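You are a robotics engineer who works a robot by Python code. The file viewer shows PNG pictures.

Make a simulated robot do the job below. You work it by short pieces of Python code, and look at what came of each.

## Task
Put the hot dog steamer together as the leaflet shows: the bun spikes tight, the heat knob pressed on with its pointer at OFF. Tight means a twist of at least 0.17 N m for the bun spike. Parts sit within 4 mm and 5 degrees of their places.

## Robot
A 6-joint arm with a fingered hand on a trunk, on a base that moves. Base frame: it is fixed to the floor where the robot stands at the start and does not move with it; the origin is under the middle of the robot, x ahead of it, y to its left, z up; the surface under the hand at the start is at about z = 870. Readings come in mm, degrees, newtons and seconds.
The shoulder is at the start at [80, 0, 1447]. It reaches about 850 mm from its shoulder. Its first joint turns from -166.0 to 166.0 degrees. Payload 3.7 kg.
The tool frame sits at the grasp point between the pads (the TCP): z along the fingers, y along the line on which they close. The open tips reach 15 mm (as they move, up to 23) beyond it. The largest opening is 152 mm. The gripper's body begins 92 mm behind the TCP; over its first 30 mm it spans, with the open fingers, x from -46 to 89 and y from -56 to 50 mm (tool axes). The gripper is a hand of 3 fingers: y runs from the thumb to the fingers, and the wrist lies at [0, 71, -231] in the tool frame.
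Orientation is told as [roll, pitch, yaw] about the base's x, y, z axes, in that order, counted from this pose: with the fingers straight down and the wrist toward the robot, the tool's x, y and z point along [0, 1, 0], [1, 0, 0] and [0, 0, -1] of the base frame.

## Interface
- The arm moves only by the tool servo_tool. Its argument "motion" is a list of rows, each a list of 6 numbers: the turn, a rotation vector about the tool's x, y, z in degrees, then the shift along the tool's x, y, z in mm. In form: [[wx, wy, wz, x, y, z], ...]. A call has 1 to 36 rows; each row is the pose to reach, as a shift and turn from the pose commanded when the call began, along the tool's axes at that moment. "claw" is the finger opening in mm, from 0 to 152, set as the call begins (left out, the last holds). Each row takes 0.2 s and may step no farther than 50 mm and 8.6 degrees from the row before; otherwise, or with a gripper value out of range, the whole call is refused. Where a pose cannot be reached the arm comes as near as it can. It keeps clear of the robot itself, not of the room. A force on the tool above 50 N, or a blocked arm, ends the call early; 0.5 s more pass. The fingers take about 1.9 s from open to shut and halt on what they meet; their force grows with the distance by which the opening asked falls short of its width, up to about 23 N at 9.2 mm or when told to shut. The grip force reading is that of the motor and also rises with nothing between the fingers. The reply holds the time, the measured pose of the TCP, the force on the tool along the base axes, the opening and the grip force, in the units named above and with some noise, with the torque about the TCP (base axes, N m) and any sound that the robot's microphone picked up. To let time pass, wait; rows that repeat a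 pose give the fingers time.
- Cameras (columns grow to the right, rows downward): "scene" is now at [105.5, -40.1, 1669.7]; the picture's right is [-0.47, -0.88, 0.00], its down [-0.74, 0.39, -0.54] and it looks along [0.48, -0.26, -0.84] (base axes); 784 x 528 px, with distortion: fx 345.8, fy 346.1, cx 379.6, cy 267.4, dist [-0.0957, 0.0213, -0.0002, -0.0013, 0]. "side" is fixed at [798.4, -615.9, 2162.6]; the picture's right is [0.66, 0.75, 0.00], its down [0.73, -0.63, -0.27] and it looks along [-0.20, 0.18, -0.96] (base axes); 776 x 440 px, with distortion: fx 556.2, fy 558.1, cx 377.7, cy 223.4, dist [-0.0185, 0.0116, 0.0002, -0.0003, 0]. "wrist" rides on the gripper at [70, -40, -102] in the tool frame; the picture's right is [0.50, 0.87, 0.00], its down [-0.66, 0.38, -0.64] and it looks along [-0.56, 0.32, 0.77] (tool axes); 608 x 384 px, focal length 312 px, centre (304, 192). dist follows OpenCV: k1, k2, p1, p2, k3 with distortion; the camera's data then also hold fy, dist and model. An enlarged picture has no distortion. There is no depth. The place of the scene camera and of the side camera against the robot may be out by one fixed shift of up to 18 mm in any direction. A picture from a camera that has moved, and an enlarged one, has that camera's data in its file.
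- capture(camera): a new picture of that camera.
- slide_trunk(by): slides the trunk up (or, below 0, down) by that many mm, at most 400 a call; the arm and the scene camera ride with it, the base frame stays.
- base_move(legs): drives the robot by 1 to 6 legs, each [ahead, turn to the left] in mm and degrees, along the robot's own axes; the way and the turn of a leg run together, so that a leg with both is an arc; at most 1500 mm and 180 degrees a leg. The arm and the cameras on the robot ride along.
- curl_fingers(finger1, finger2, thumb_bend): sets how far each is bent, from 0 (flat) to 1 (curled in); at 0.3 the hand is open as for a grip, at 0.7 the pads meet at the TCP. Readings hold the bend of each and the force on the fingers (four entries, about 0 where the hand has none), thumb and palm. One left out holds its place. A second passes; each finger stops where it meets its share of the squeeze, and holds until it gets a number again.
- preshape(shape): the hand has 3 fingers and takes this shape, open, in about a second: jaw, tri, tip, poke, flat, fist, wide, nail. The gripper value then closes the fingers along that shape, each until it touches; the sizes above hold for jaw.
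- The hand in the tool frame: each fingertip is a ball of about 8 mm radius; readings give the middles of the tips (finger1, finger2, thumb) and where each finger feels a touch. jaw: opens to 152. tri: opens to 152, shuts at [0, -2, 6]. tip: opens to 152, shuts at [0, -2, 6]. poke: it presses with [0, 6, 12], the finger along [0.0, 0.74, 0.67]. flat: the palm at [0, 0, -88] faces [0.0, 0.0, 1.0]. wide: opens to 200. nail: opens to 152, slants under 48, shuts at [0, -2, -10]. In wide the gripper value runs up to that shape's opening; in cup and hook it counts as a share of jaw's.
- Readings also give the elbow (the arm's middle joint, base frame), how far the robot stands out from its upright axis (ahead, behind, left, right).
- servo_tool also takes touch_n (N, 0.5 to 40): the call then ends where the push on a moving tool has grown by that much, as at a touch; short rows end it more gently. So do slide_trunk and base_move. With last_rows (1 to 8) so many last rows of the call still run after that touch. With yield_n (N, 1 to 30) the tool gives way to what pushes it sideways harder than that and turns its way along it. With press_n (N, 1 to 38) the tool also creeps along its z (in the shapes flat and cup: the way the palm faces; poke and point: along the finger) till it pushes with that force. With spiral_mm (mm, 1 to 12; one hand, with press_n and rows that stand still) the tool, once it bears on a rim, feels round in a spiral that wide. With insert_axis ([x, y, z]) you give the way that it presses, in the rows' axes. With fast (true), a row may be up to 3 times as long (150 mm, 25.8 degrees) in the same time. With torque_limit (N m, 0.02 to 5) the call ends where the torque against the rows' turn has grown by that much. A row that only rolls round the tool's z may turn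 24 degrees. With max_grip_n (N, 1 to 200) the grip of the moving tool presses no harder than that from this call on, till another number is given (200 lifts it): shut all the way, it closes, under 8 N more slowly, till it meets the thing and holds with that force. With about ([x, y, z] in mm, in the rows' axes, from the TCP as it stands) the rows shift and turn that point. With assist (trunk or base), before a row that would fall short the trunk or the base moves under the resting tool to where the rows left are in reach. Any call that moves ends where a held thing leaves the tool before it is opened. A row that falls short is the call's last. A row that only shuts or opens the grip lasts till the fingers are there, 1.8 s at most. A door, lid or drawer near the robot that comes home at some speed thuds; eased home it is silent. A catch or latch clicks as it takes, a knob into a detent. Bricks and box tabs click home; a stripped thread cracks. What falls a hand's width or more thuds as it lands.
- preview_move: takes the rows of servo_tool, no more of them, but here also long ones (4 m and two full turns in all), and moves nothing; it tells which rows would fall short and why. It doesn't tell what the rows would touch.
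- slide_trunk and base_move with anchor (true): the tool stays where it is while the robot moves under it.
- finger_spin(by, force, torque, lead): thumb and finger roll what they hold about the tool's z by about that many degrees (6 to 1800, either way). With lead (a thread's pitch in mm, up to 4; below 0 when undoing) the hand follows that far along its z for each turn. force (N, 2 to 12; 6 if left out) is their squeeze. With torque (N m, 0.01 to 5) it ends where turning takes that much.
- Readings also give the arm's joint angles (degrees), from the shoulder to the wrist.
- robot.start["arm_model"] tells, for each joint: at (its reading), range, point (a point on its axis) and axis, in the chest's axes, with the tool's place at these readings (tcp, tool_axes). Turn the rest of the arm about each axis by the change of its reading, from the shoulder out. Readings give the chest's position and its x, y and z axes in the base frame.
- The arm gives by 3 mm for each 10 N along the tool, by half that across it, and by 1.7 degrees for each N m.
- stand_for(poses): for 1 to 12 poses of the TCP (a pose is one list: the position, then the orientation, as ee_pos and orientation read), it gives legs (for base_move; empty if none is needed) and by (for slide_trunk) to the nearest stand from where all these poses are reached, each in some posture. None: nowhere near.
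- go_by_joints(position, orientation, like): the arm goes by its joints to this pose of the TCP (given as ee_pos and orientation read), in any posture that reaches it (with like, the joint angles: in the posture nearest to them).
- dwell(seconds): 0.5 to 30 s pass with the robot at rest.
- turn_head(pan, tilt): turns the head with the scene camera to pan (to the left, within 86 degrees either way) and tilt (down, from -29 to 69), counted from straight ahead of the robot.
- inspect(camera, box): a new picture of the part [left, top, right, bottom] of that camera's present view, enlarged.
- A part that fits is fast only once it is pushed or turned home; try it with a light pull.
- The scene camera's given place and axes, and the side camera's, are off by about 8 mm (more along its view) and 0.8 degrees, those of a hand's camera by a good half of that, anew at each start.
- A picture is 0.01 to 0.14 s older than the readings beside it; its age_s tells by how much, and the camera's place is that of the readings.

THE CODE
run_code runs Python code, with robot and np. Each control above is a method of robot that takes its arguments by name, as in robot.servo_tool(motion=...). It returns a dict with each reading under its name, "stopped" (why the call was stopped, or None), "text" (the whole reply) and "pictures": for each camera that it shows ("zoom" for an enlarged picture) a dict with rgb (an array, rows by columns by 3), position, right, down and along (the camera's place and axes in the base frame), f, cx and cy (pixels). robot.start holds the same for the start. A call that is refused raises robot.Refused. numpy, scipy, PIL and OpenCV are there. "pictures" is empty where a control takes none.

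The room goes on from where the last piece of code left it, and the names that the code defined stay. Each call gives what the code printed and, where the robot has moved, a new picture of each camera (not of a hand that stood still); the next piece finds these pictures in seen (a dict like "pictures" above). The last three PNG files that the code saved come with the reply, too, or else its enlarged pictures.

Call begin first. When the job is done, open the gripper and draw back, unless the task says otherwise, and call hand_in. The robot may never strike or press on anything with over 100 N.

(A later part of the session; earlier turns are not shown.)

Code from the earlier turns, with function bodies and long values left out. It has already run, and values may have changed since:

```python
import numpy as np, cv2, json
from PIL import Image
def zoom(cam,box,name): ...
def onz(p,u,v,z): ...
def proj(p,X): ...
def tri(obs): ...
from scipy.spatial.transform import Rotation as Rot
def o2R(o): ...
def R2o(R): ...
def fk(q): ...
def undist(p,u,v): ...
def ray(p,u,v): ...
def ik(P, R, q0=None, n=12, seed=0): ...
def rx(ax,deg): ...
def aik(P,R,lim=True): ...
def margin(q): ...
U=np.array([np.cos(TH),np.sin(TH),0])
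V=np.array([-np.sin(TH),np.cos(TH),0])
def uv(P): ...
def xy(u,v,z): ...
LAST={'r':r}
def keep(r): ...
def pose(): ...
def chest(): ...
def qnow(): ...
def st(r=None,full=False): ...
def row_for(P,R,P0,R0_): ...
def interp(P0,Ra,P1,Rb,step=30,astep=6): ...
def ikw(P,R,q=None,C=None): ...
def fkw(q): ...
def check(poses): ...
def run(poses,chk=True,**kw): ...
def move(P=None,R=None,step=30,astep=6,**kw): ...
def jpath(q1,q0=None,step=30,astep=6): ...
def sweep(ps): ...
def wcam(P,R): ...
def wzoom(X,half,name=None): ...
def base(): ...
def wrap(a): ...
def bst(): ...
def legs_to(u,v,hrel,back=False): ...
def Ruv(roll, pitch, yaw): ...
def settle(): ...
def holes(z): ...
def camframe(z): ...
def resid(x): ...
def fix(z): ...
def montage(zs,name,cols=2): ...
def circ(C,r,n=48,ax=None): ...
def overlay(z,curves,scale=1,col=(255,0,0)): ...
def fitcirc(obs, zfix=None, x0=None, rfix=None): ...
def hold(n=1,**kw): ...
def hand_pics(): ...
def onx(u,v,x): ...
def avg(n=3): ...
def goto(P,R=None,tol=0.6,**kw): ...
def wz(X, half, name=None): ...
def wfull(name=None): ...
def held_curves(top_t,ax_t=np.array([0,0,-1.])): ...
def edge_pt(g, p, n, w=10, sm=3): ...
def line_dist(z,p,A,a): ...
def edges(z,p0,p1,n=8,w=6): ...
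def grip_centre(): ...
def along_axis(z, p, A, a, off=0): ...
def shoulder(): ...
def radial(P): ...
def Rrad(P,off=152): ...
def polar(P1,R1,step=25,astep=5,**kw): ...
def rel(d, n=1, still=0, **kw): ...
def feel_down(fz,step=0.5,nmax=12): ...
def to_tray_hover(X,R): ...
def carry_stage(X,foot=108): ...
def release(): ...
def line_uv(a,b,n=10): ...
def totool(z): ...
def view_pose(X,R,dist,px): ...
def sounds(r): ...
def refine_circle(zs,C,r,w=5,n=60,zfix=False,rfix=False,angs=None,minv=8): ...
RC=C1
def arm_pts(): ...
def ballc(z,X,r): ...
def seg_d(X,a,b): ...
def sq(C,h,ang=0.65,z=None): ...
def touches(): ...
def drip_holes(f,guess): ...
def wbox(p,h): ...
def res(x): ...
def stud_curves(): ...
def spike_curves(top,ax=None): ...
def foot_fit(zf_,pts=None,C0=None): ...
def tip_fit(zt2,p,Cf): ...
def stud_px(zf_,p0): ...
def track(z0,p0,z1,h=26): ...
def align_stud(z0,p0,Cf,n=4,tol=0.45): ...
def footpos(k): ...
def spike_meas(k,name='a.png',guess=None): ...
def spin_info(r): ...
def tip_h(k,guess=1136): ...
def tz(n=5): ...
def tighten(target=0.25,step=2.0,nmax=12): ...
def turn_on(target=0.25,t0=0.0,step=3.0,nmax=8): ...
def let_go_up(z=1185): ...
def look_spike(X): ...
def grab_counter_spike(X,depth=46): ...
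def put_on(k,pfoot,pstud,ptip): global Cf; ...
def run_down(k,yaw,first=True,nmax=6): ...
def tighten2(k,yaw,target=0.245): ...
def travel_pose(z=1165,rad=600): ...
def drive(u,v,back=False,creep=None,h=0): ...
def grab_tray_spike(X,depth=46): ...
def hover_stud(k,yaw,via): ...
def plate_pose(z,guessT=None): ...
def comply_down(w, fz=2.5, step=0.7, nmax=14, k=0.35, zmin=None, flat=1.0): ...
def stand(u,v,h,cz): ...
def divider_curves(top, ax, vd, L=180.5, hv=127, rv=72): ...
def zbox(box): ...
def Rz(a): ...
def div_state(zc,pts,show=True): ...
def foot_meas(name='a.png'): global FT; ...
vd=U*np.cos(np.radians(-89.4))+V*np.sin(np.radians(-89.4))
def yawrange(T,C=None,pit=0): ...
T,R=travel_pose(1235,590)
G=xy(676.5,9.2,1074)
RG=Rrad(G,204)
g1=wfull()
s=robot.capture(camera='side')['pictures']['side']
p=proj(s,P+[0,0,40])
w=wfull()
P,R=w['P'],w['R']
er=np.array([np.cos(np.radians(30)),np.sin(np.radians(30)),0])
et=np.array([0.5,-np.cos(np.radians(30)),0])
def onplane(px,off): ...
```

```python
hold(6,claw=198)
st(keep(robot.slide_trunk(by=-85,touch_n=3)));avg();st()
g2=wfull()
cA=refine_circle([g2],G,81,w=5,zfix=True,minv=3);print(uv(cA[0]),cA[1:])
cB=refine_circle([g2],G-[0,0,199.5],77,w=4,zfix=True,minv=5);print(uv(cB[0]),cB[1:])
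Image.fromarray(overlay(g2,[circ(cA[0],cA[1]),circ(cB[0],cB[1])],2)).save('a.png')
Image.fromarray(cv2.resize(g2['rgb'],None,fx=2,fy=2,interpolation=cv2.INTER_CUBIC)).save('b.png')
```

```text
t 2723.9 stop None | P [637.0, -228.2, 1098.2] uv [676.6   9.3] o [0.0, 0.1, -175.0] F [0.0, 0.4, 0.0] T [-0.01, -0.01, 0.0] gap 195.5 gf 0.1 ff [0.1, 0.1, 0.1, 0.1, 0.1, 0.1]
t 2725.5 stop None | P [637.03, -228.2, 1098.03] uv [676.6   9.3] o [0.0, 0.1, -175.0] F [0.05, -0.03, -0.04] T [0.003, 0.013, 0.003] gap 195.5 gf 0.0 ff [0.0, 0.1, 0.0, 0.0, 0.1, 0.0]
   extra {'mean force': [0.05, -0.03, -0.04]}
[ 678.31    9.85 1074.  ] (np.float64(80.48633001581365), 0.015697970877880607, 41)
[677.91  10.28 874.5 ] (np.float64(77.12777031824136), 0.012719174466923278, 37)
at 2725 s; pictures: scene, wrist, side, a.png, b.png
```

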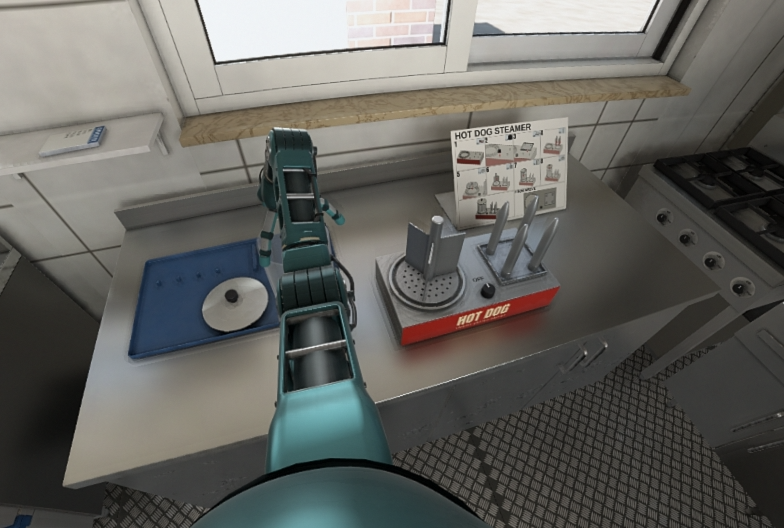

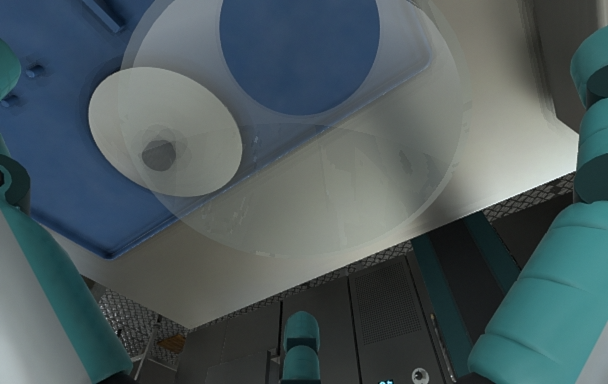

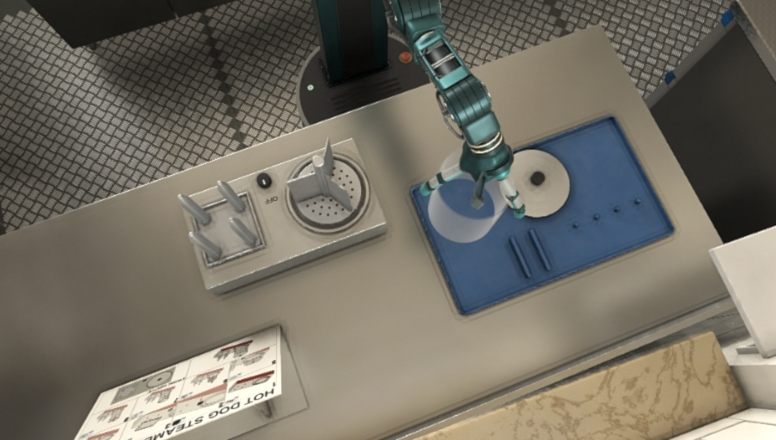

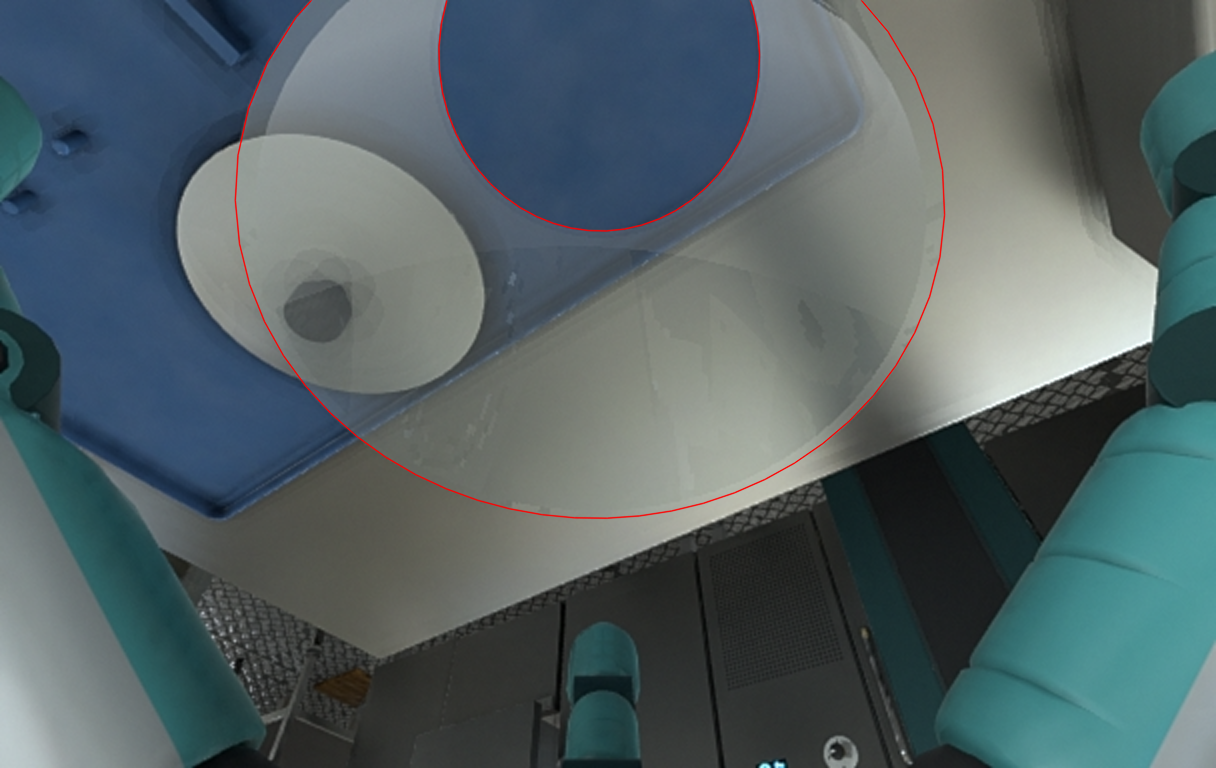

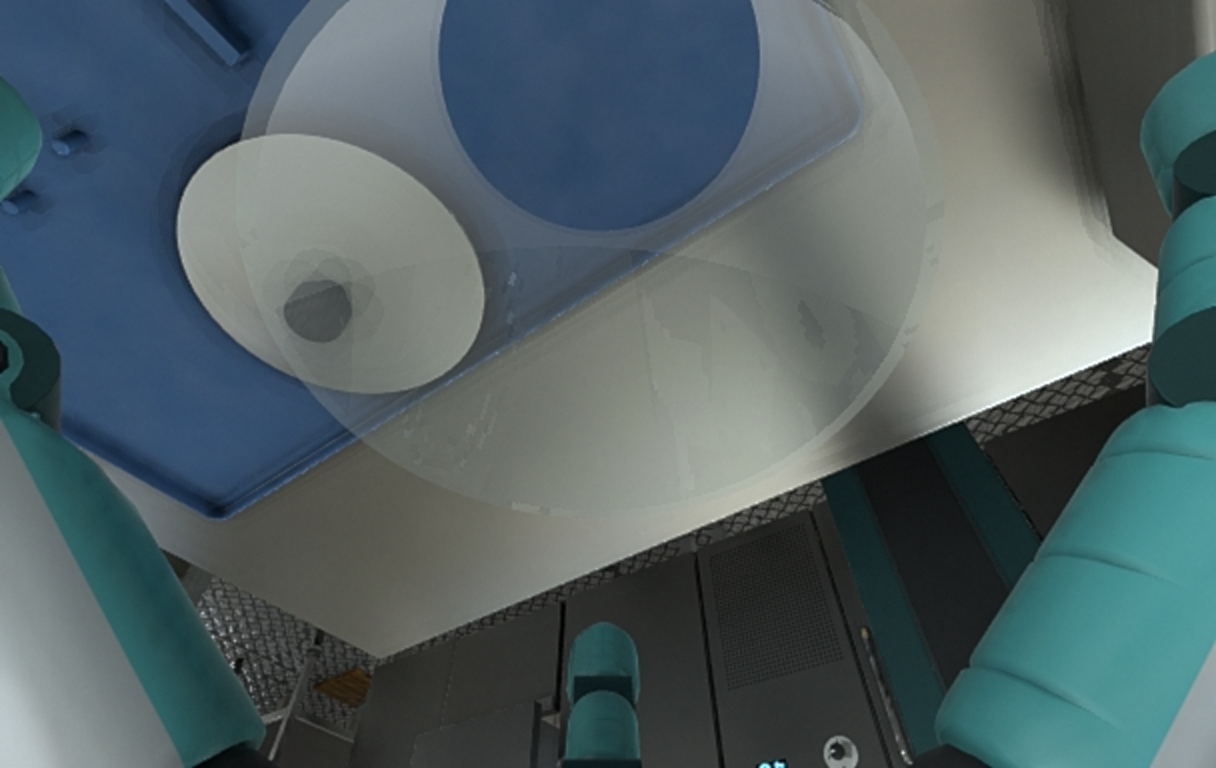

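```python
G=xy(678.1,10.0,1074)
P,R=pose()
st(move(np.r_[G[:2],1090],RG,step=4))
r=keep(robot.slide_trunk(by=float(1059-pose()[0][2]),touch_n=2));st(r);assert not r['stopped']
avg();g3=wfull()
cA=refine_circle([g3],G,80.7,w=5,zfix=True,minv=3);cB=refine_circle([g3],G-[0,0,199.5],77,w=4,zfix=True,minv=5);print(uv(cA[0]),cA[1:],uv(cB[0]),cB[1:]);st()
Gc=(cA[0]+cB[0])/2
st(goto(np.r_[Gc[:2],1059],RG,step=3,tol=0.9,touch_n=2))
hold(4,claw=176);hold(10,claw=0,max_grip_n=4);avg(2);st();print(grip_centre())
hold(10,claw=0,max_grip_n=200);avg(2);st();print(grip_centre(),LAST['r']['fingertips'])
g4=wfull();Image.fromarray(cv2.resize(g4['rgb'],None,fx=2,fy=2,interpolation=cv2.INTER_CUBIC)).save('b.png')
```

```text
t 2726.3 stop None | P [637.3, -229.1, 1089.1] uv [677.2   8.6] o [-0.4, -0.4, -175.5] F [-0.6, -0.6, 0.8] T [0.0, 0.0, 0.03] gap 195.5 gf 0.1 ff [0.0, 0.0, 0.0, 0.1, 0.0, 0.0]
   extra {"joints allow a turn about the tool's z of": [10.0, -40.0]}
t 2728.6 stop None | P [639.1, -228.8, 1058.8] uv [678.8   9.5] o [-0.2, -0.4, -175.4] F [-0.1, 0.0, -0.7] T [-0.02, 0.0, -0.02] gap 195.5 gf 0.1 ff [0.0, 0.0, 0.0, 0.1, 0.0, 0.0]
[ 679.98    9.08 1074.  ] (np.float64(79.34936249367107), 0.14582480495052152, 48) [678.76   9.62 874.5 ] (np.float64(76.92849074191528), 0.03515515090643362, 39)
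t 2730.2 stop None | P [639.1, -228.8, 1058.83] uv [678.8   9.5] o [-0.2, -0.4, -175.4] F [-0.04, -0.07, 0.15] T [-0.003, 0.0, 0.003] gap 195.5 gf 0.0 ff [0.0, 0.0, 0.0, 0.0, 0.1, 0.0]
   extra {'mean force': [-0.04, -0.07, 0.15]}
t 2736.4 stop None | P [638.7, -227.7, 1059.57] uv [678.   10.4] o [0.0, 0.0, -175.4] F [-0.08, -0.12, -0.02] T [-0.017, -0.01, 0.0] gap 195.5 gf 0.0 ff [0.0, 0.0, 0.0, 0.1, 0.0, 0.0]
   extra {'mean force': [-0.08, -0.12, -0.02]}
t 2742.3 stop None | P [639.4, -228.1, 1060.5] uv [678.8  10.3] o [0.2, 0.05, -175.45] F [-1.68, 0.11, 0.36] T [-0.09, -0.09, 0.01] gap 166.1 gf 3.8 ff [3.7, 3.9, 0.0, 0.1, 1.9, 0.0]
   extra {'mean force': [-1.68, 0.11, 0.36], 'touch': [[68.9, 38.7, -14.2], [-73.8, 41.0, -13.9], [0.3, -80.9, -12.8]]}
(array([-1.76,  0.6 ,  2.43]), np.float64(89.50969743165693))
t 2745.8 stop None | P [639.3, -228.1, 1060.8] uv [678.7  10.2] o [0.2, 0.1, -175.4] F [-1.82, -0.12, 0.84] T [-0.07, -0.05, 0.04] gap 158.4 gf 23.1 ff [24.8, 23.7, 0.0, 0.0, 24.5, 0.1]
   extra {'mean force': [-1.82, -0.12, 0.84], 'touch': [[69.2, 38.6, -10.9], [-73.6, 41.3, -11.8], [-0.5, -80.4, -11.2]]}
(array([-2.63,  0.26,  3.43]), np.float64(87.40390665209908)) [[74.0, 42.3, 4.9], [-77.6, 45.2, 1.1], [0.0, -87.1, 4.3]]
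at 2746 s; pictures: scene, wrist, side, b.png
```

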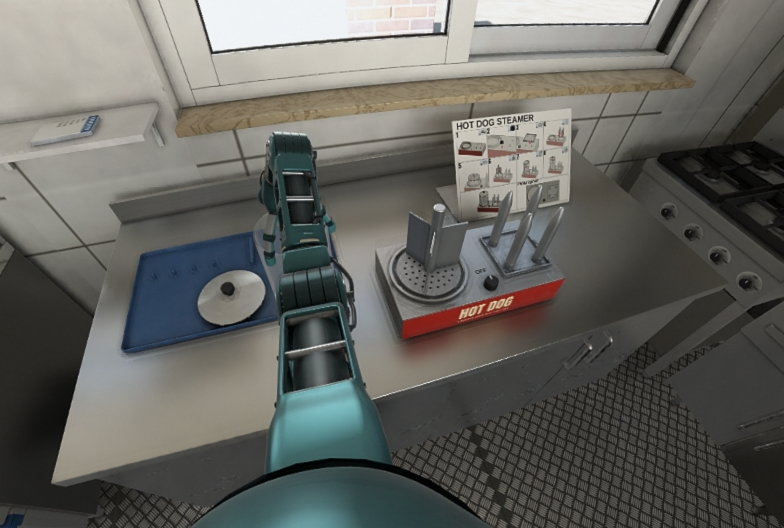

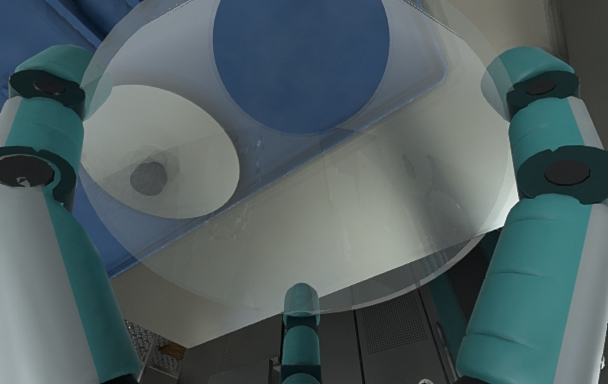

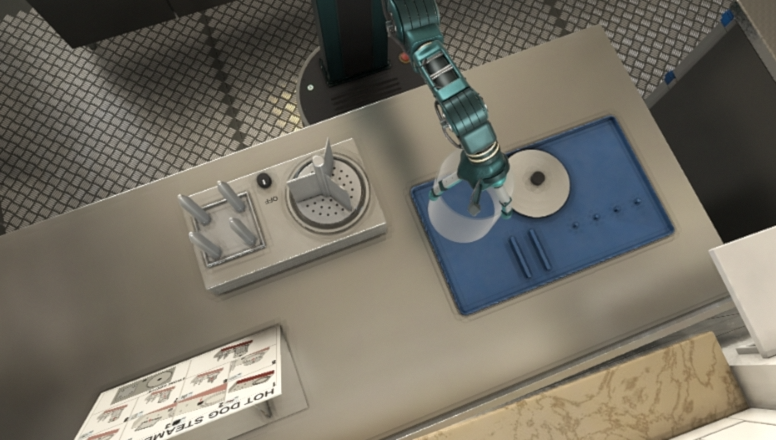

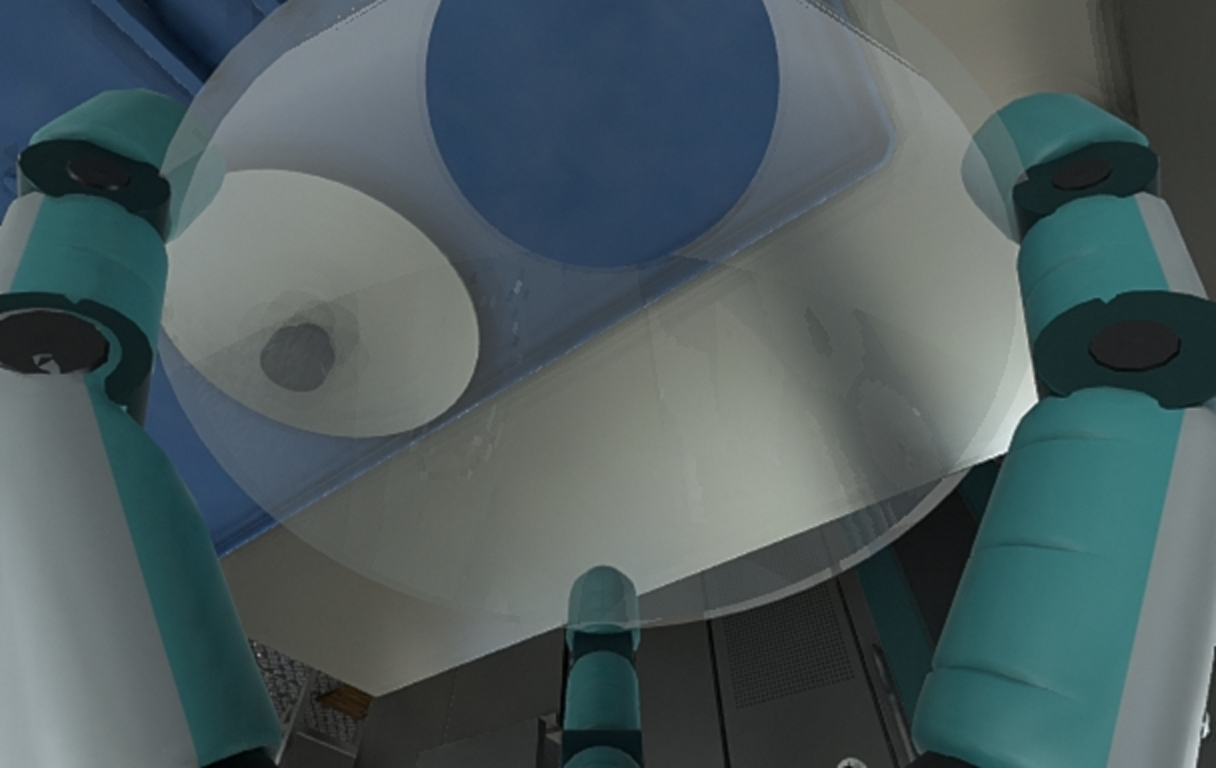

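```python
def glass_state(z,show=True):
    global GT_t,GB_t
    P,R=z['P'],z['R']
    t=refine_circle([z],P+R@GT_t,RTOP,w=4,rfix=True,minv=3)
    b=refine_circle([z],np.r_[(P+R@GB_t)[:2],t[0][2]-199.5],77.0,w=4,zfix=True,rfix=True,minv=4)
    GT_t=R.T@(t[0]-P);GB_t=R.T@(b[0]-P);ax=(t[0]-b[0]);ax/=np.linalg.norm(ax)
    if show: print('top_t',GT_t.round(2),t[2:],'bot_t',GB_t.round(2),b[2:],'| top',uv(t[0]).round(1),'bot',uv(b[0]).round(1),'lean',np.degrees([ax@U,ax@V]).round(2))
    return t[0],b[0],ax
P,R=g4['P'],g4['R']
cA=refine_circle([g4],G,80.3,w=5,zfix=True,minv=3);cB=refine_circle([g4],G-[0,0,199.5],77,w=4,zfix=True,minv=5);print(uv(cA[0]),cA[1:],uv(cB[0]),cB[1:])
RTOP=cA[1];GT_t=R.T@(cA[0]-P);GB_t=R.T@(cB[0]-P)
glass_state(g4)
r=keep(robot.slide_trunk(by=10,touch_n=25));st(r);avg();st()
g5=wfull();glass_state(g5)
robot.dwell(seconds=10);avg();st()
g6=wfull();t,b,ax=glass_state(g6)
Image.fromarray(overlay(g6,[circ(t,RTOP),circ(b,77)],2)).save('a.png')
```

```text
[ 678.17   10.19 1074.  ] (np.float64(80.44114139642636), 0.11877984488931048, 46) [677.64  10.3  874.5 ] (np.float64(77.23098719184688), 0.022233278579435023, 40)
top_t [ -0.14   0.47 -13.2 ] (0.12043012227368166, 46) bot_t [ -1.36   1.36 186.29] (0.1887706847531021, 40) | top [ 678.2   10.2 1074. ] bot [677.5  10.4 874.5] lean [ 0.21 -0.07]
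t 2747.2 stop None | P [640.8, -228.8, 1067.1] uv [680.3  10.1] o [-0.1, 0.0, -175.6] F [-0.1, 0.3, -8.8] T [0.0, -0.02, 0.0] gap 158.1 gf 23.1 ff [26.0, 25.3, 0.0, 0.1, 26.0, 0.1]
   extra {'touch': [[68.7, 38.8, -11.1], [-73.4, 40.5, -12.6], [-1.3, -81.1, -9.8]]}
t 2748.7 stop None | P [639.37, -229.3, 1068.83] uv [679.2   9.1] o [-0.1, 0.0, -175.6] F [-0.11, -0.23, -8.64] T [-0.02, 0.0, -0.01] gap 154.0 gf 23.1 ff [24.8, 25.0, 0.0, 0.0, 26.7, 0.0]
   extra {'mean force': [-0.11, -0.23, -8.64], 'touch': [[69.7, 39.1, -10.8], [-73.0, 41.2, -12.3], [-0.4, -81.0, -10.1]]}
top_t [ -0.24   0.65 -13.04] (0.14183550968911618, 46) bot_t [ -1.14   1.67 186.46] (0.03508427129369096, 40) | top [ 678.5    9.1 1081.9] bot [677.1   9.8 882.4] lean [ 0.42 -0.2 ]
t 2760.3 stop None | P [639.4, -229.3, 1068.7] uv [679.2   9.1] o [-0.1, 0.0, -175.6] F [-0.18, 0.15, -8.78] T [-0.027, -0.01, 0.003] gap 153.9 gf 23.1 ff [22.2, 23.3, 0.0, 0.0, 26.2, 0.0]
   extra {'mean force': [-0.18, 0.15, -8.78], 'touch': [[68.8, 39.1, -9.9], [-73.1, 41.4, -11.9], [0.0, -81.5, -10.9]]}
top_t [  0.07   0.93 -13.21] (0.2311351948152307, 46) bot_t [ -0.69   2.18 186.29] (0.1739381291379658, 40) | top [ 678.4    8.7 1081.9] bot [676.8   9.2 882.4] lean [ 0.46 -0.14]
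at 2760 s; pictures: scene, wrist, side, a.png
```

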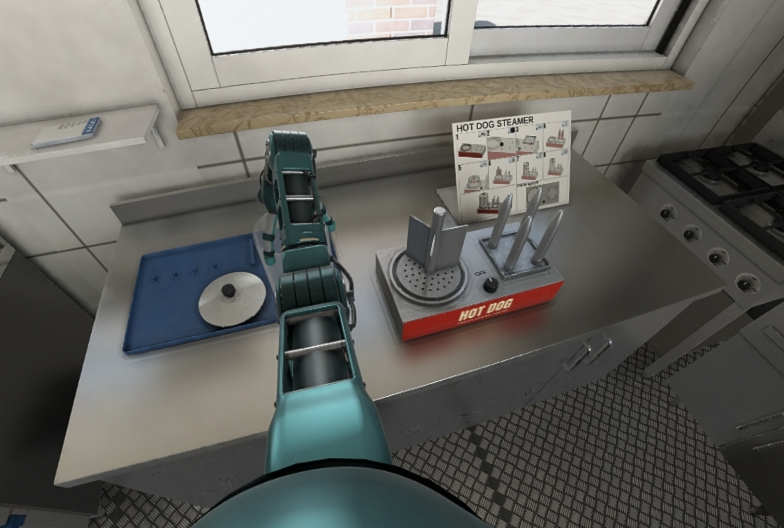

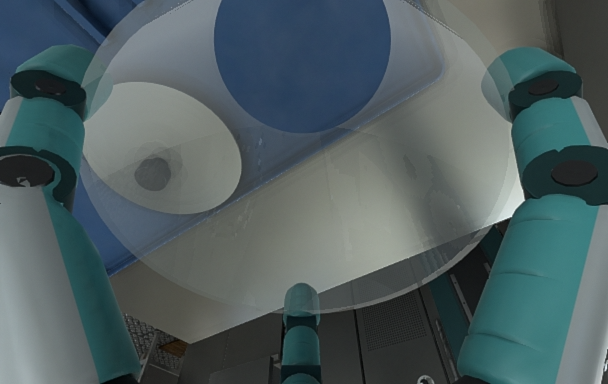

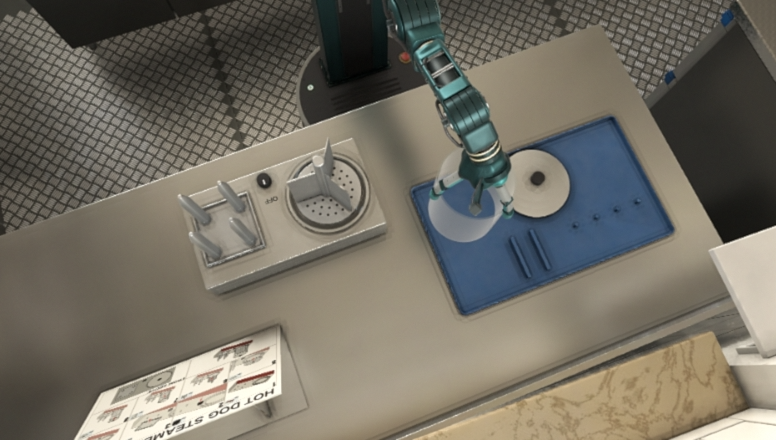

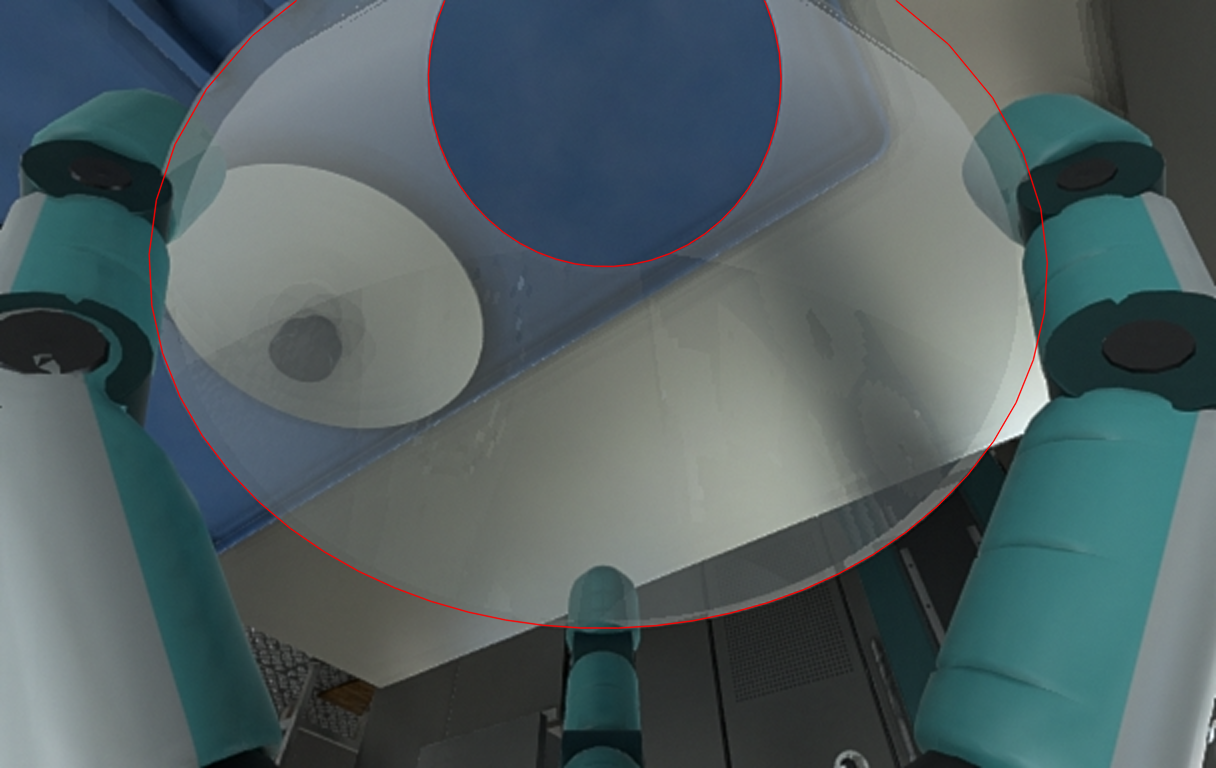

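```python
P,R=pose()
st(move(P+U*24+[0,0,8],step=6));st(move(P+[0,0,2],step=6));avg();st()
g=wfull();glass_state(g);print(LAST['r']['fingertips'])
robot.dwell(seconds=15);avg();st();g=wfull();glass_state(g);print(LAST['r']['fingertips'])
# plan of the carry
c,A=chest();C=(np.r_[c[:2],1478],A)
R1=Rrad(RC,208)
for T,RR in [(np.r_[G[:2],1200],R),(np.r_[G[:2],1300],R),(np.r_[G[:2],1364],R),(np.r_[RC[:2],1364],R1),(np.r_[RC[:2],1364],Ruv(0,0,190)),(np.r_[RC[:2],1364],R),(np.r_[RC[:2],1260],R1)]:
    print(uv(T),ikw(T,RR,C=C))
```

```text
t 2762.5 stop None | P [662.2, -235.4, 1076.6] uv [702.7  11.4] o [-0.1, 0.0, -175.6] F [-0.9, 0.5, -9.9] T [-0.07, 0.01, -0.01] gap 153.9 gf 23.0 ff [22.1, 23.2, 0.0, 0.0, 26.1, 0.1]
   extra {'touch': [[69.1, 39.4, -10.2], [-72.8, 40.6, -12.1], [-0.5, -80.9, -10.3]], "joints allow a turn about the tool's z of": [10.0, -20.0]}
t 2764.0 stop None | P [639.7, -229.5, 1072.2] uv [679.6   9.1] o [-0.1, 0.0, -175.6] F [-0.3, 0.9, -8.5] T [-0.05, -0.03, -0.01] gap 154.0 gf 23.1 ff [21.2, 23.1, 0.1, 0.0, 25.9, 0.1]
   extra {'touch': [[68.9, 39.5, -9.8], [-72.8, 40.8, -12.0], [0.5, -81.4, -10.7]], "joints allow a turn about the tool's z of": [10.0, -40.0]}
t 2765.6 stop None | P [640.0, -229.5, 1072.43] uv [679.8   9.2] o [-0.1, 0.0, -175.6] F [-0.13, 0.07, -8.82] T [-0.02, -0.003, 0.003] gap 154.0 gf 22.7 ff [21.1, 23.1, 0.1, 0.0, 25.8, 0.0]
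   extra {'mean force': [-0.13, 0.07, -8.82], 'touch': [[69.5, 39.8, -10.0], [-73.2, 40.5, -11.5], [0.0, -81.2, -9.7]]}
top_t [ -0.11   0.99 -13.07] (0.20671345729684276, 48) bot_t [ -0.86   2.19 186.43] (0.010499267269814538, 40) | top [ 678.9    8.8 1085.5] bot [677.4   9.3 886. ] lean [ 0.44 -0.14]
[[74.2, 42.9, 4.0], [-77.6, 45.2, 1.1], [0.0, -87.1, 4.3]]
t 2782.1 stop None | P [640.0, -229.5, 1072.4] uv [679.8   9.2] o [-0.1, 0.0, -175.6] F [0.07, -0.13, -8.77] T [-0.03, -0.003, -0.003] gap 154.0 gf 23.1 ff [21.6, 22.9, 0.0, 0.0, 25.5, 0.0]
   extra {'mean force': [0.07, -0.13, -8.77], 'touch': [[68.7, 39.1, -9.4], [-72.9, 40.7, -12.1], [-0.4, -80.8, -10.7]]}
top_t [ -0.11   0.88 -13.09] (0.21666504772255735, 47) bot_t [ -0.88   2.08 186.41] (0.014945241974828605, 40) | top [ 679.     8.9 1085.5] bot [677.4   9.4 886. ] lean [ 0.45 -0.15]
[[74.2, 42.9, 4.0], [-77.6, 45.2, 1.1], [0.0, -87.1, 4.3]]
[ 678.1   10.  1200. ] [  0.98  60.2   57.97  17.   -81.61 156.48]
[ 678.1   10.  1300. ] [  0.98  70.49  57.74  16.82 -91.23 159.41]
[ 678.1   10.  1364. ] [  0.98  79.07  52.58  16.87 -94.52 160.41]
[ 558.04 -280.16 1364.  ] [  31.73   71.27   73.53   20.85 -108.02  161.41]
[ 558.04 -280.16 1364.  ] [  32.89   72.37   70.41   28.04 -109.11  153.76]
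[ 558.04 -280.16 1364.  ] [  34.14   74.6    64.3    36.72 -111.35  142.46]
[ 558.04 -280.16 1260.  ] [  31.72   57.93   78.33   20.09 -100.01  158.34]
at 2782 s; pictures: scene, wrist, side
```

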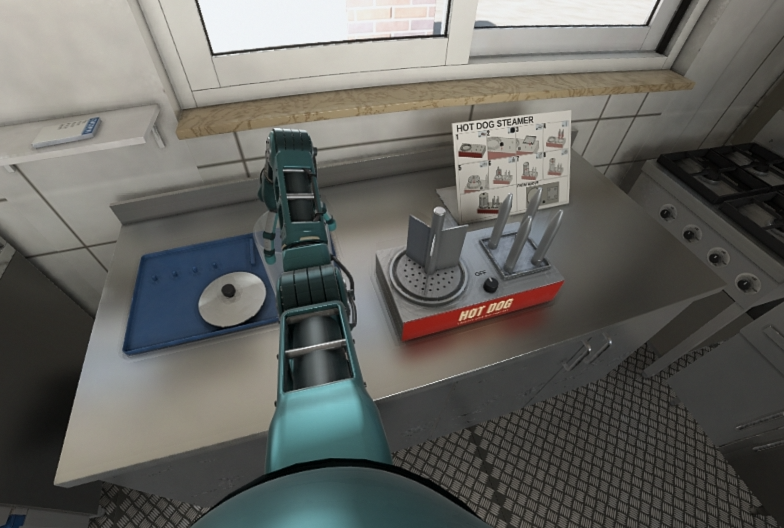

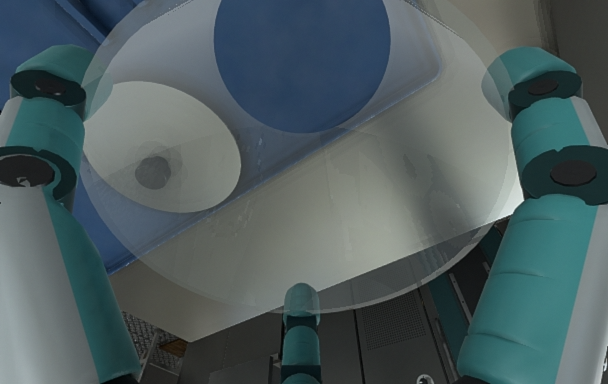

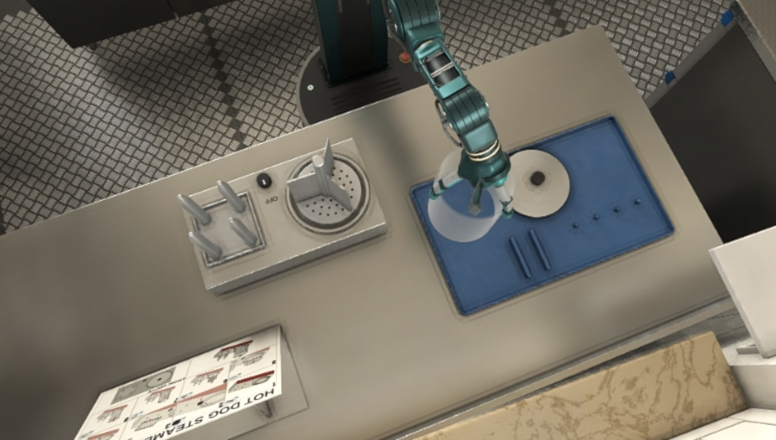

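```python
r=keep(robot.slide_trunk(by=float(1478-chest()[0][2]),touch_n=8));st(r);assert not r['stopped']
avg(2);g=wfull();glass_state(g)
assert GT_t[2]<-11.5
P,R=pose()
r=move(np.r_[P[:2],1365],R,step=5.2);st(r);avg(2);g=wfull();t,b,ax=glass_state(g);print(chest()[0],qnow())
```

```text
t 2789.7 stop None | P [638.5, -229.5, 1180.0] uv [678.4   8.6] o [-0.1, 0.0, -175.6] F [0.4, -0.7, -8.3] T [-0.02, -0.02, 0.0] gap 154.0 gf 23.4 ff [21.6, 22.8, 0.0, 0.0, 25.6, 0.0]
   extra {'touch': [[69.3, 39.8, -9.7], [-73.4, 41.1, -12.1], [0.5, -81.0, -9.4]]}
top_t [ -0.15   0.87 -12.99] (0.1555489073882157, 48) bot_t [ -0.94   2.1  186.51] (0.18871001587250902, 32) | top [ 677.8    8.5 1192.8] bot [676.2   9.  993.3] lean [ 0.46 -0.15]
t 2798.5 stop None | P [639.2, -228.4, 1363.6] uv [678.7   9.9] o [-0.1, 0.0, -175.6] F [-0.5, 1.0, -10.0] T [-0.03, 0.0, 0.0] gap 154.0 gf 22.5 ff [21.2, 22.4, 0.0, 0.1, 24.9, 0.0]
   extra {'touch': [[69.3, 38.7, -10.1], [-73.1, 41.3, -12.0], [0.4, -81.6, -10.4]], "joints allow a turn about the tool's z of": [10.0, -30.0]}
top_t [ -0.16   0.76 -12.95] (0.1246016775893537, 47) bot_t [ -0.84   2.03 186.56] (0.26336533358231407, 31) | top [ 678.1    6.9 1378.4] bot [ 676.5    7.3 1178.9] lean [ 0.45 -0.12]
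[ -25.25    8.25 1477.8 ] [  1.2  79.7  51.6  16.9 -94.2 160. ]
at 2800 s; pictures: scene, wrist, side
```

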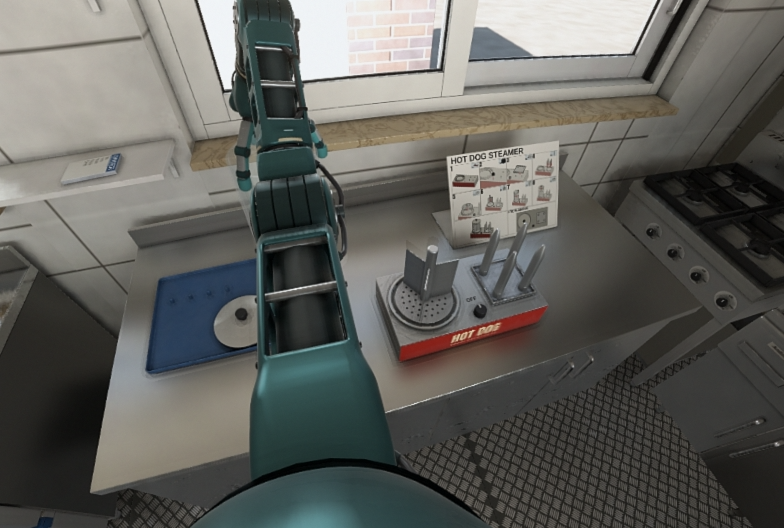

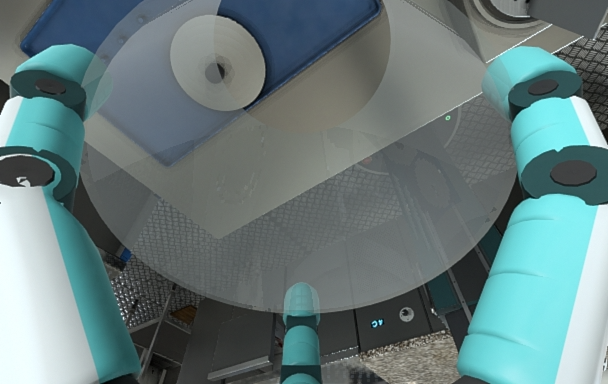

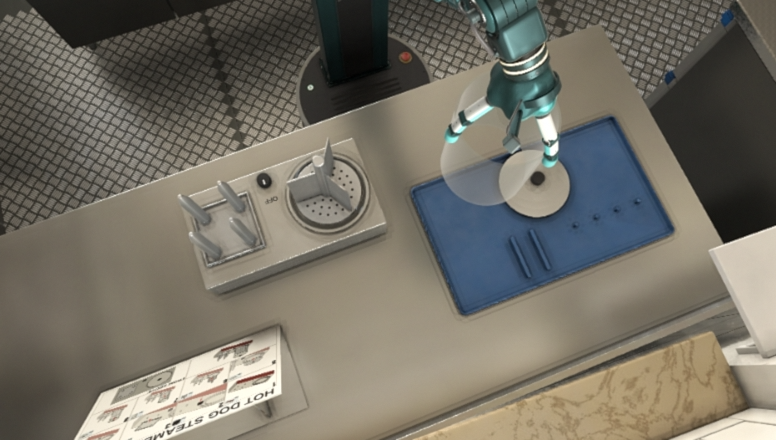

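```python
P,R=pose()
Rfix=Rot.from_rotvec(np.cross(ax,[0,0,1.])*0.7).as_matrix()
R1=Rz(-18)@Rfix@R
Pt=np.r_[xy(558.7,-280.7,0)[:2],1366]-(R1@GB_t)*[1,1,0]
S=shoulder()
mid=S+Rz(-15)@((P-S)*[1,1,0])*600/625;mid[2]=1367
st(polar(mid,Rz(-9)@R,step=5,astep=2))
r=polar(Pt,R1,step=5,astep=2);st(r);avg();st()
g=wfull();t,b,ax=glass_state(g)
RCn=xy(558.7,-280.7,975)
Image.fromarray(overlay(g,[circ(t,RTOP),circ(b,77)],2)).save('b.png')
z=zbox([190,0,410,139]);Image.fromarray(overlay(z,[circ(b,77),circ(RCn,92),circ(RCn+[0,0,187],10)]+divider_curves(RCn+[0,0,187],np.array([0,0,1.]),vd)[2:],2)).save('a.png')
```

```text
t 2807.6 stop None | P [543.7, -358.7, 1367.7] uv [ 634.9 -145.6] o [0.3, 0.0, 175.3] F [0.0, -0.2, -9.2] T [-0.03, -0.02, 0.02] gap 154.0 gf 23.2 ff [21.2, 22.4, 0.0, 0.0, 24.9, 0.0]
   extra {'touch': [[69.1, 38.5, -9.1], [-73.5, 41.4, -12.1], [0.2, -81.4, -9.9]], "joints allow a turn about the tool's z of": [20.0, -50.0]}
t 2815.2 stop None | P [427.6, -461.4, 1365.7] uv [ 562.1 -282.4] o [0.0, 0.0, 166.8] F [0.5, 0.5, -9.0] T [-0.05, 0.02, 0.02] gap 154.1 gf 22.8 ff [21.2, 22.7, 0.0, 0.0, 25.0, 0.0]
   extra {'touch': [[69.9, 39.9, -10.1], [-72.5, 40.6, -12.5], [0.0, -80.6, -9.2]], "joints allow a turn about the tool's z of": [20.0, -40.0]}
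t 2816.7 stop None | P [427.67, -461.43, 1365.7] uv [ 562.2 -282.4] o [0.0, 0.0, 166.8] F [-0.04, -0.02, -8.73] T [-0.023, -0.01, -0.027] gap 154.1 gf 22.9 ff [21.1, 22.8, 0.1, 0.0, 25.0, 0.0]
   extra {'mean force': [-0.04, -0.02, -8.73], 'touch': [[68.4, 39.7, -9.9], [-73.6, 40.8, -11.8], [0.0, -81.6, -9.6]]}
top_t [  0.04   0.75 -12.83] (0.14535424654759765, 49) bot_t [ -0.81   1.94 186.67] (0.18770666732375219, 40) | top [ 561.4 -282.6 1378.5] bot [ 560.2 -281.9 1179. ] lean [ 0.37 -0.2 ]
at 2817 s; pictures: scene, wrist, side, b.png, a.png
```

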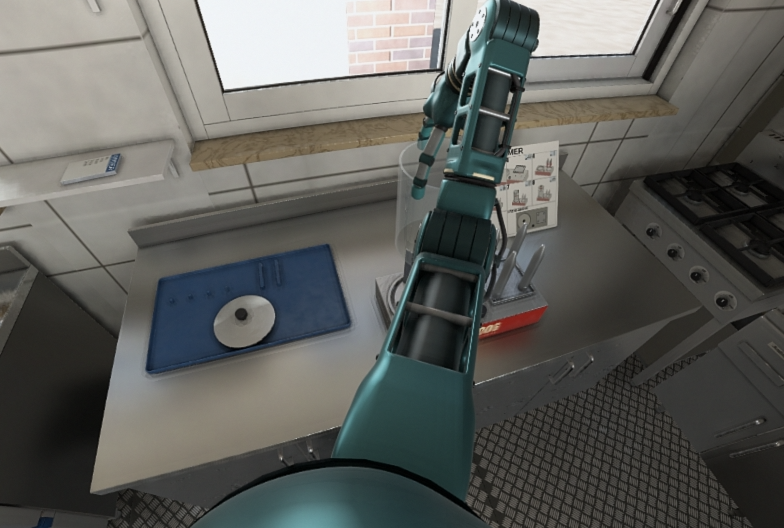

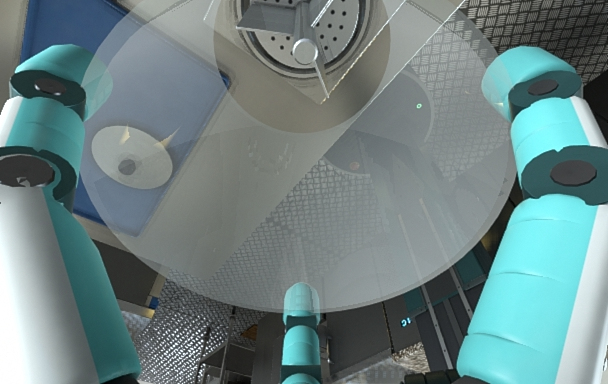

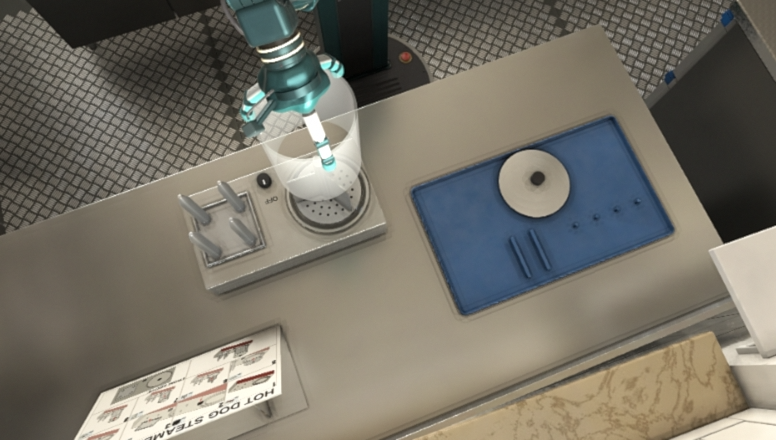

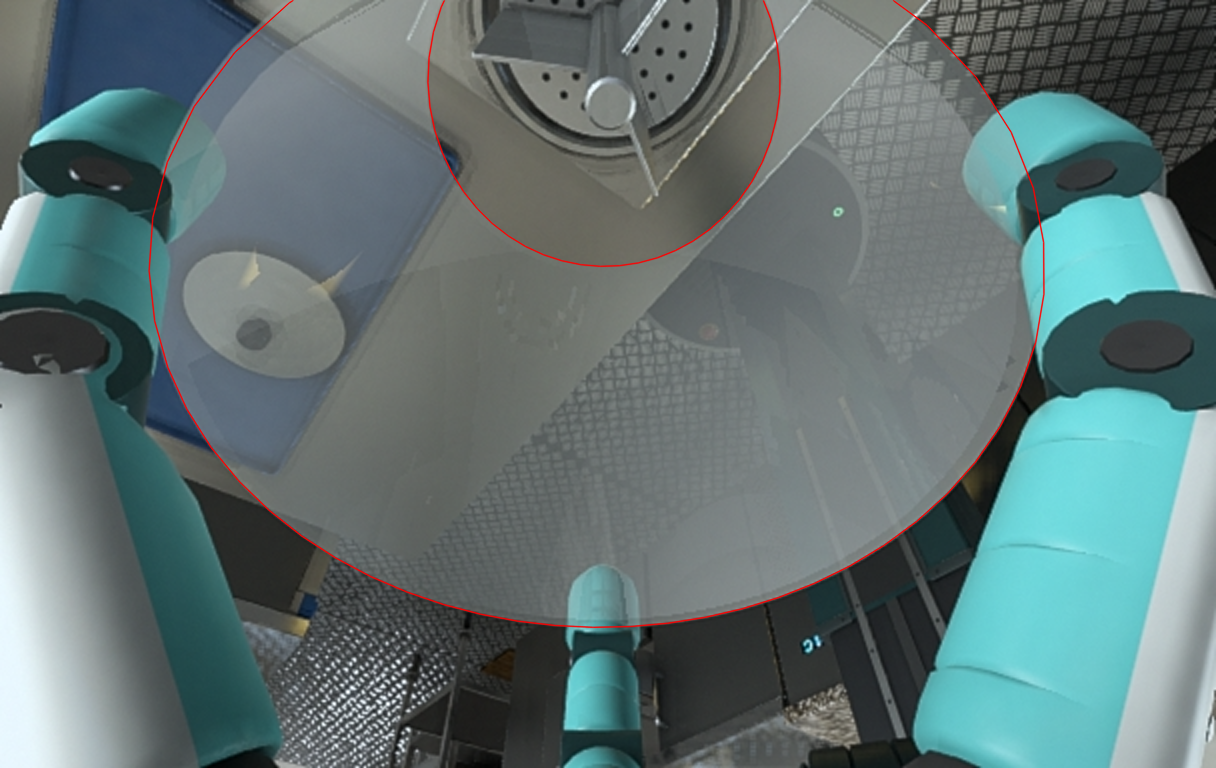

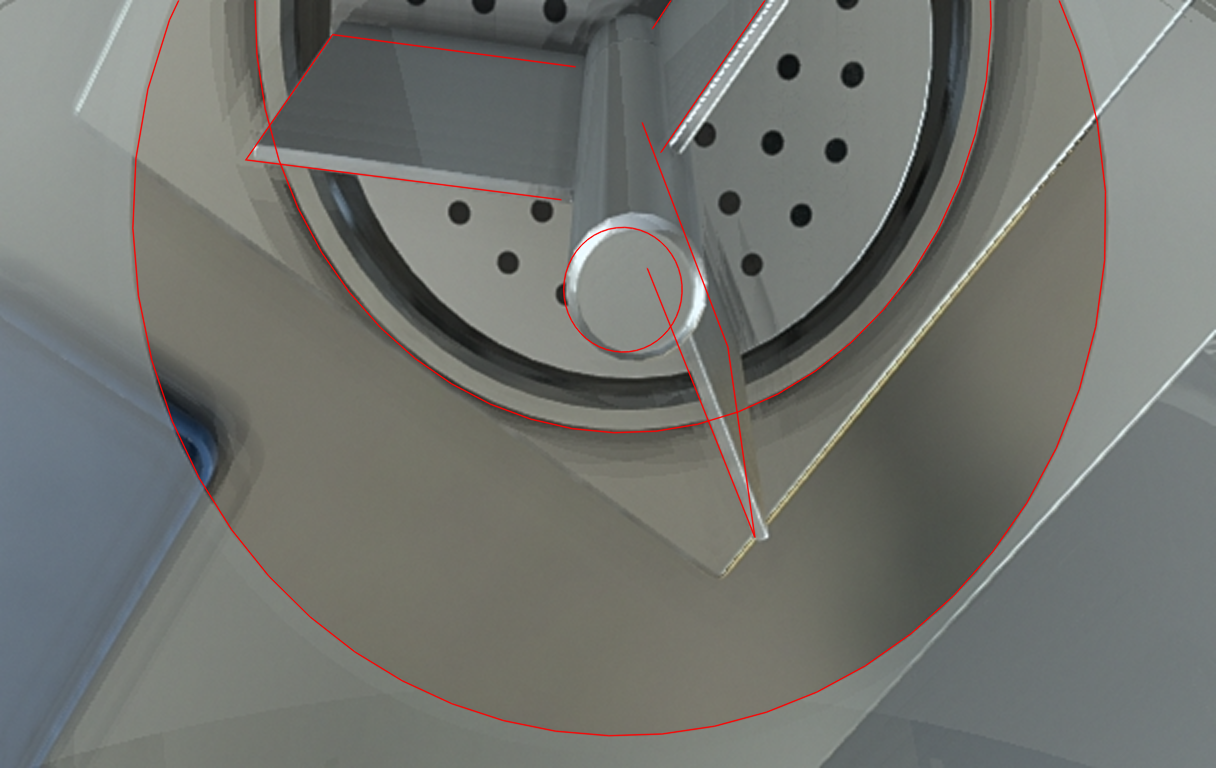

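```python
post=onz(z,637/2,290/2,1162);print(uv(post),uv(b)-uv(post))
P,R=pose();d=(post-b)*[1,1,0]
R2=Rot.from_rotvec(np.cross(ax,[0,0,1.])*0.7).as_matrix()@R
Pt=b+d-R2@GB_t
st(move(Pt-[0,0,5],R2,step=2,astep=0.3))
r=keep(robot.slide_trunk(by=-53,touch_n=2));st(r);avg();st()
def glass_check(name='a.png',zpost=1162):
    g=wfull();t,b,ax=glass_state(g)
    z=zbox([190,0,410,139])
    zp=wz(np.r_[post[:2],zpost],18)
    pt=refine_circle([zp],np.r_[post[:2],zpost],10,w=22,zfix=True,rfix=True,minv=4)
    pl=refine_circle([z],np.r_[post[:2],981.5],74,w=9,zfix=True,rfix=True,minv=8)
    print('post',uv(pt[0]).round(1),pt[2:],'plate',uv(pl[0]).round(1),pl[2:],'bot-post',(uv(b)-uv(pt[0]))[:2].round(1),'bot-plate',(uv(b)-uv(pl[0]))[:2].round(1))
    montage([overlay(z,[circ(b,77),circ(pl[0],74)]),overlay(zp,[circ(pt[0],10)])],name)
    return t,b,ax,pt[0],pl[0],z
t,b,ax,pt,pl,z=glass_check()
```

```text
[ 556.92 -282.25 1162.  ] [ 3.23  0.38 17.03]
t 2818.0 stop None | P [423.7, -459.4, 1360.4] uv [ 557.8 -281.9] o [0.2, 0.4, 166.6] F [-0.1, 0.2, -8.6] T [-0.04, -0.04, -0.02] gap 154.1 gf 22.9 ff [21.1, 22.8, 0.0, 0.0, 25.0, 0.0]
   extra {'touch': [[69.1, 38.9, -10.0], [-73.0, 41.1, -12.4], [0.0, -80.7, -8.8]], "joints allow a turn about the tool's z of": [20.0, -30.0]}
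t 2822.2 stop None | P [423.4, -460.1, 1307.2] uv [ 557.7 -282.7] o [0.2, 0.4, 166.6] F [-0.6, 0.0, -8.7] T [-0.02, 0.0, 0.03] gap 154.1 gf 22.7 ff [21.0, 22.7, 0.0, 0.0, 25.0, 0.0]
   extra {'touch': [[69.2, 39.4, -9.8], [-73.2, 40.5, -12.2], [-0.1, -81.4, -8.6]]}
t 2823.7 stop None | P [423.4, -460.17, 1307.1] uv [ 557.7 -282.8] o [0.2, 0.4, 166.6] F [-0.21, 0.1, -8.65] T [-0.027, 0.003, 0.0] gap 154.1 gf 23.0 ff [21.2, 22.6, 0.1, 0.0, 25.0, 0.0]
   extra {'mean force': [-0.21, 0.1, -8.65], 'touch': [[69.4, 39.1, -9.6], [-72.7, 40.6, -11.9], [0.6, -80.8, -8.8]]}
top_t [  0.2    0.22 -12.56] (0.1378943388227185, 49) bot_t [ -0.76   1.65 186.93] (0.24013950758780567, 40) | top [ 557.5 -282.9 1319.7] bot [ 557.4 -282.7 1120.2] lean [ 0.02 -0.07]
post [ 556.8 -282.  1162. ] (0.0858928102412877, 60) plate [ 556.7 -281.8  981.5] (0.17979390025827513, 29) bot-post [ 0.5 -0.7] bot-plate [ 0.7 -0.8]
at 2824 s; pictures: scene, wrist, side, a.png
```

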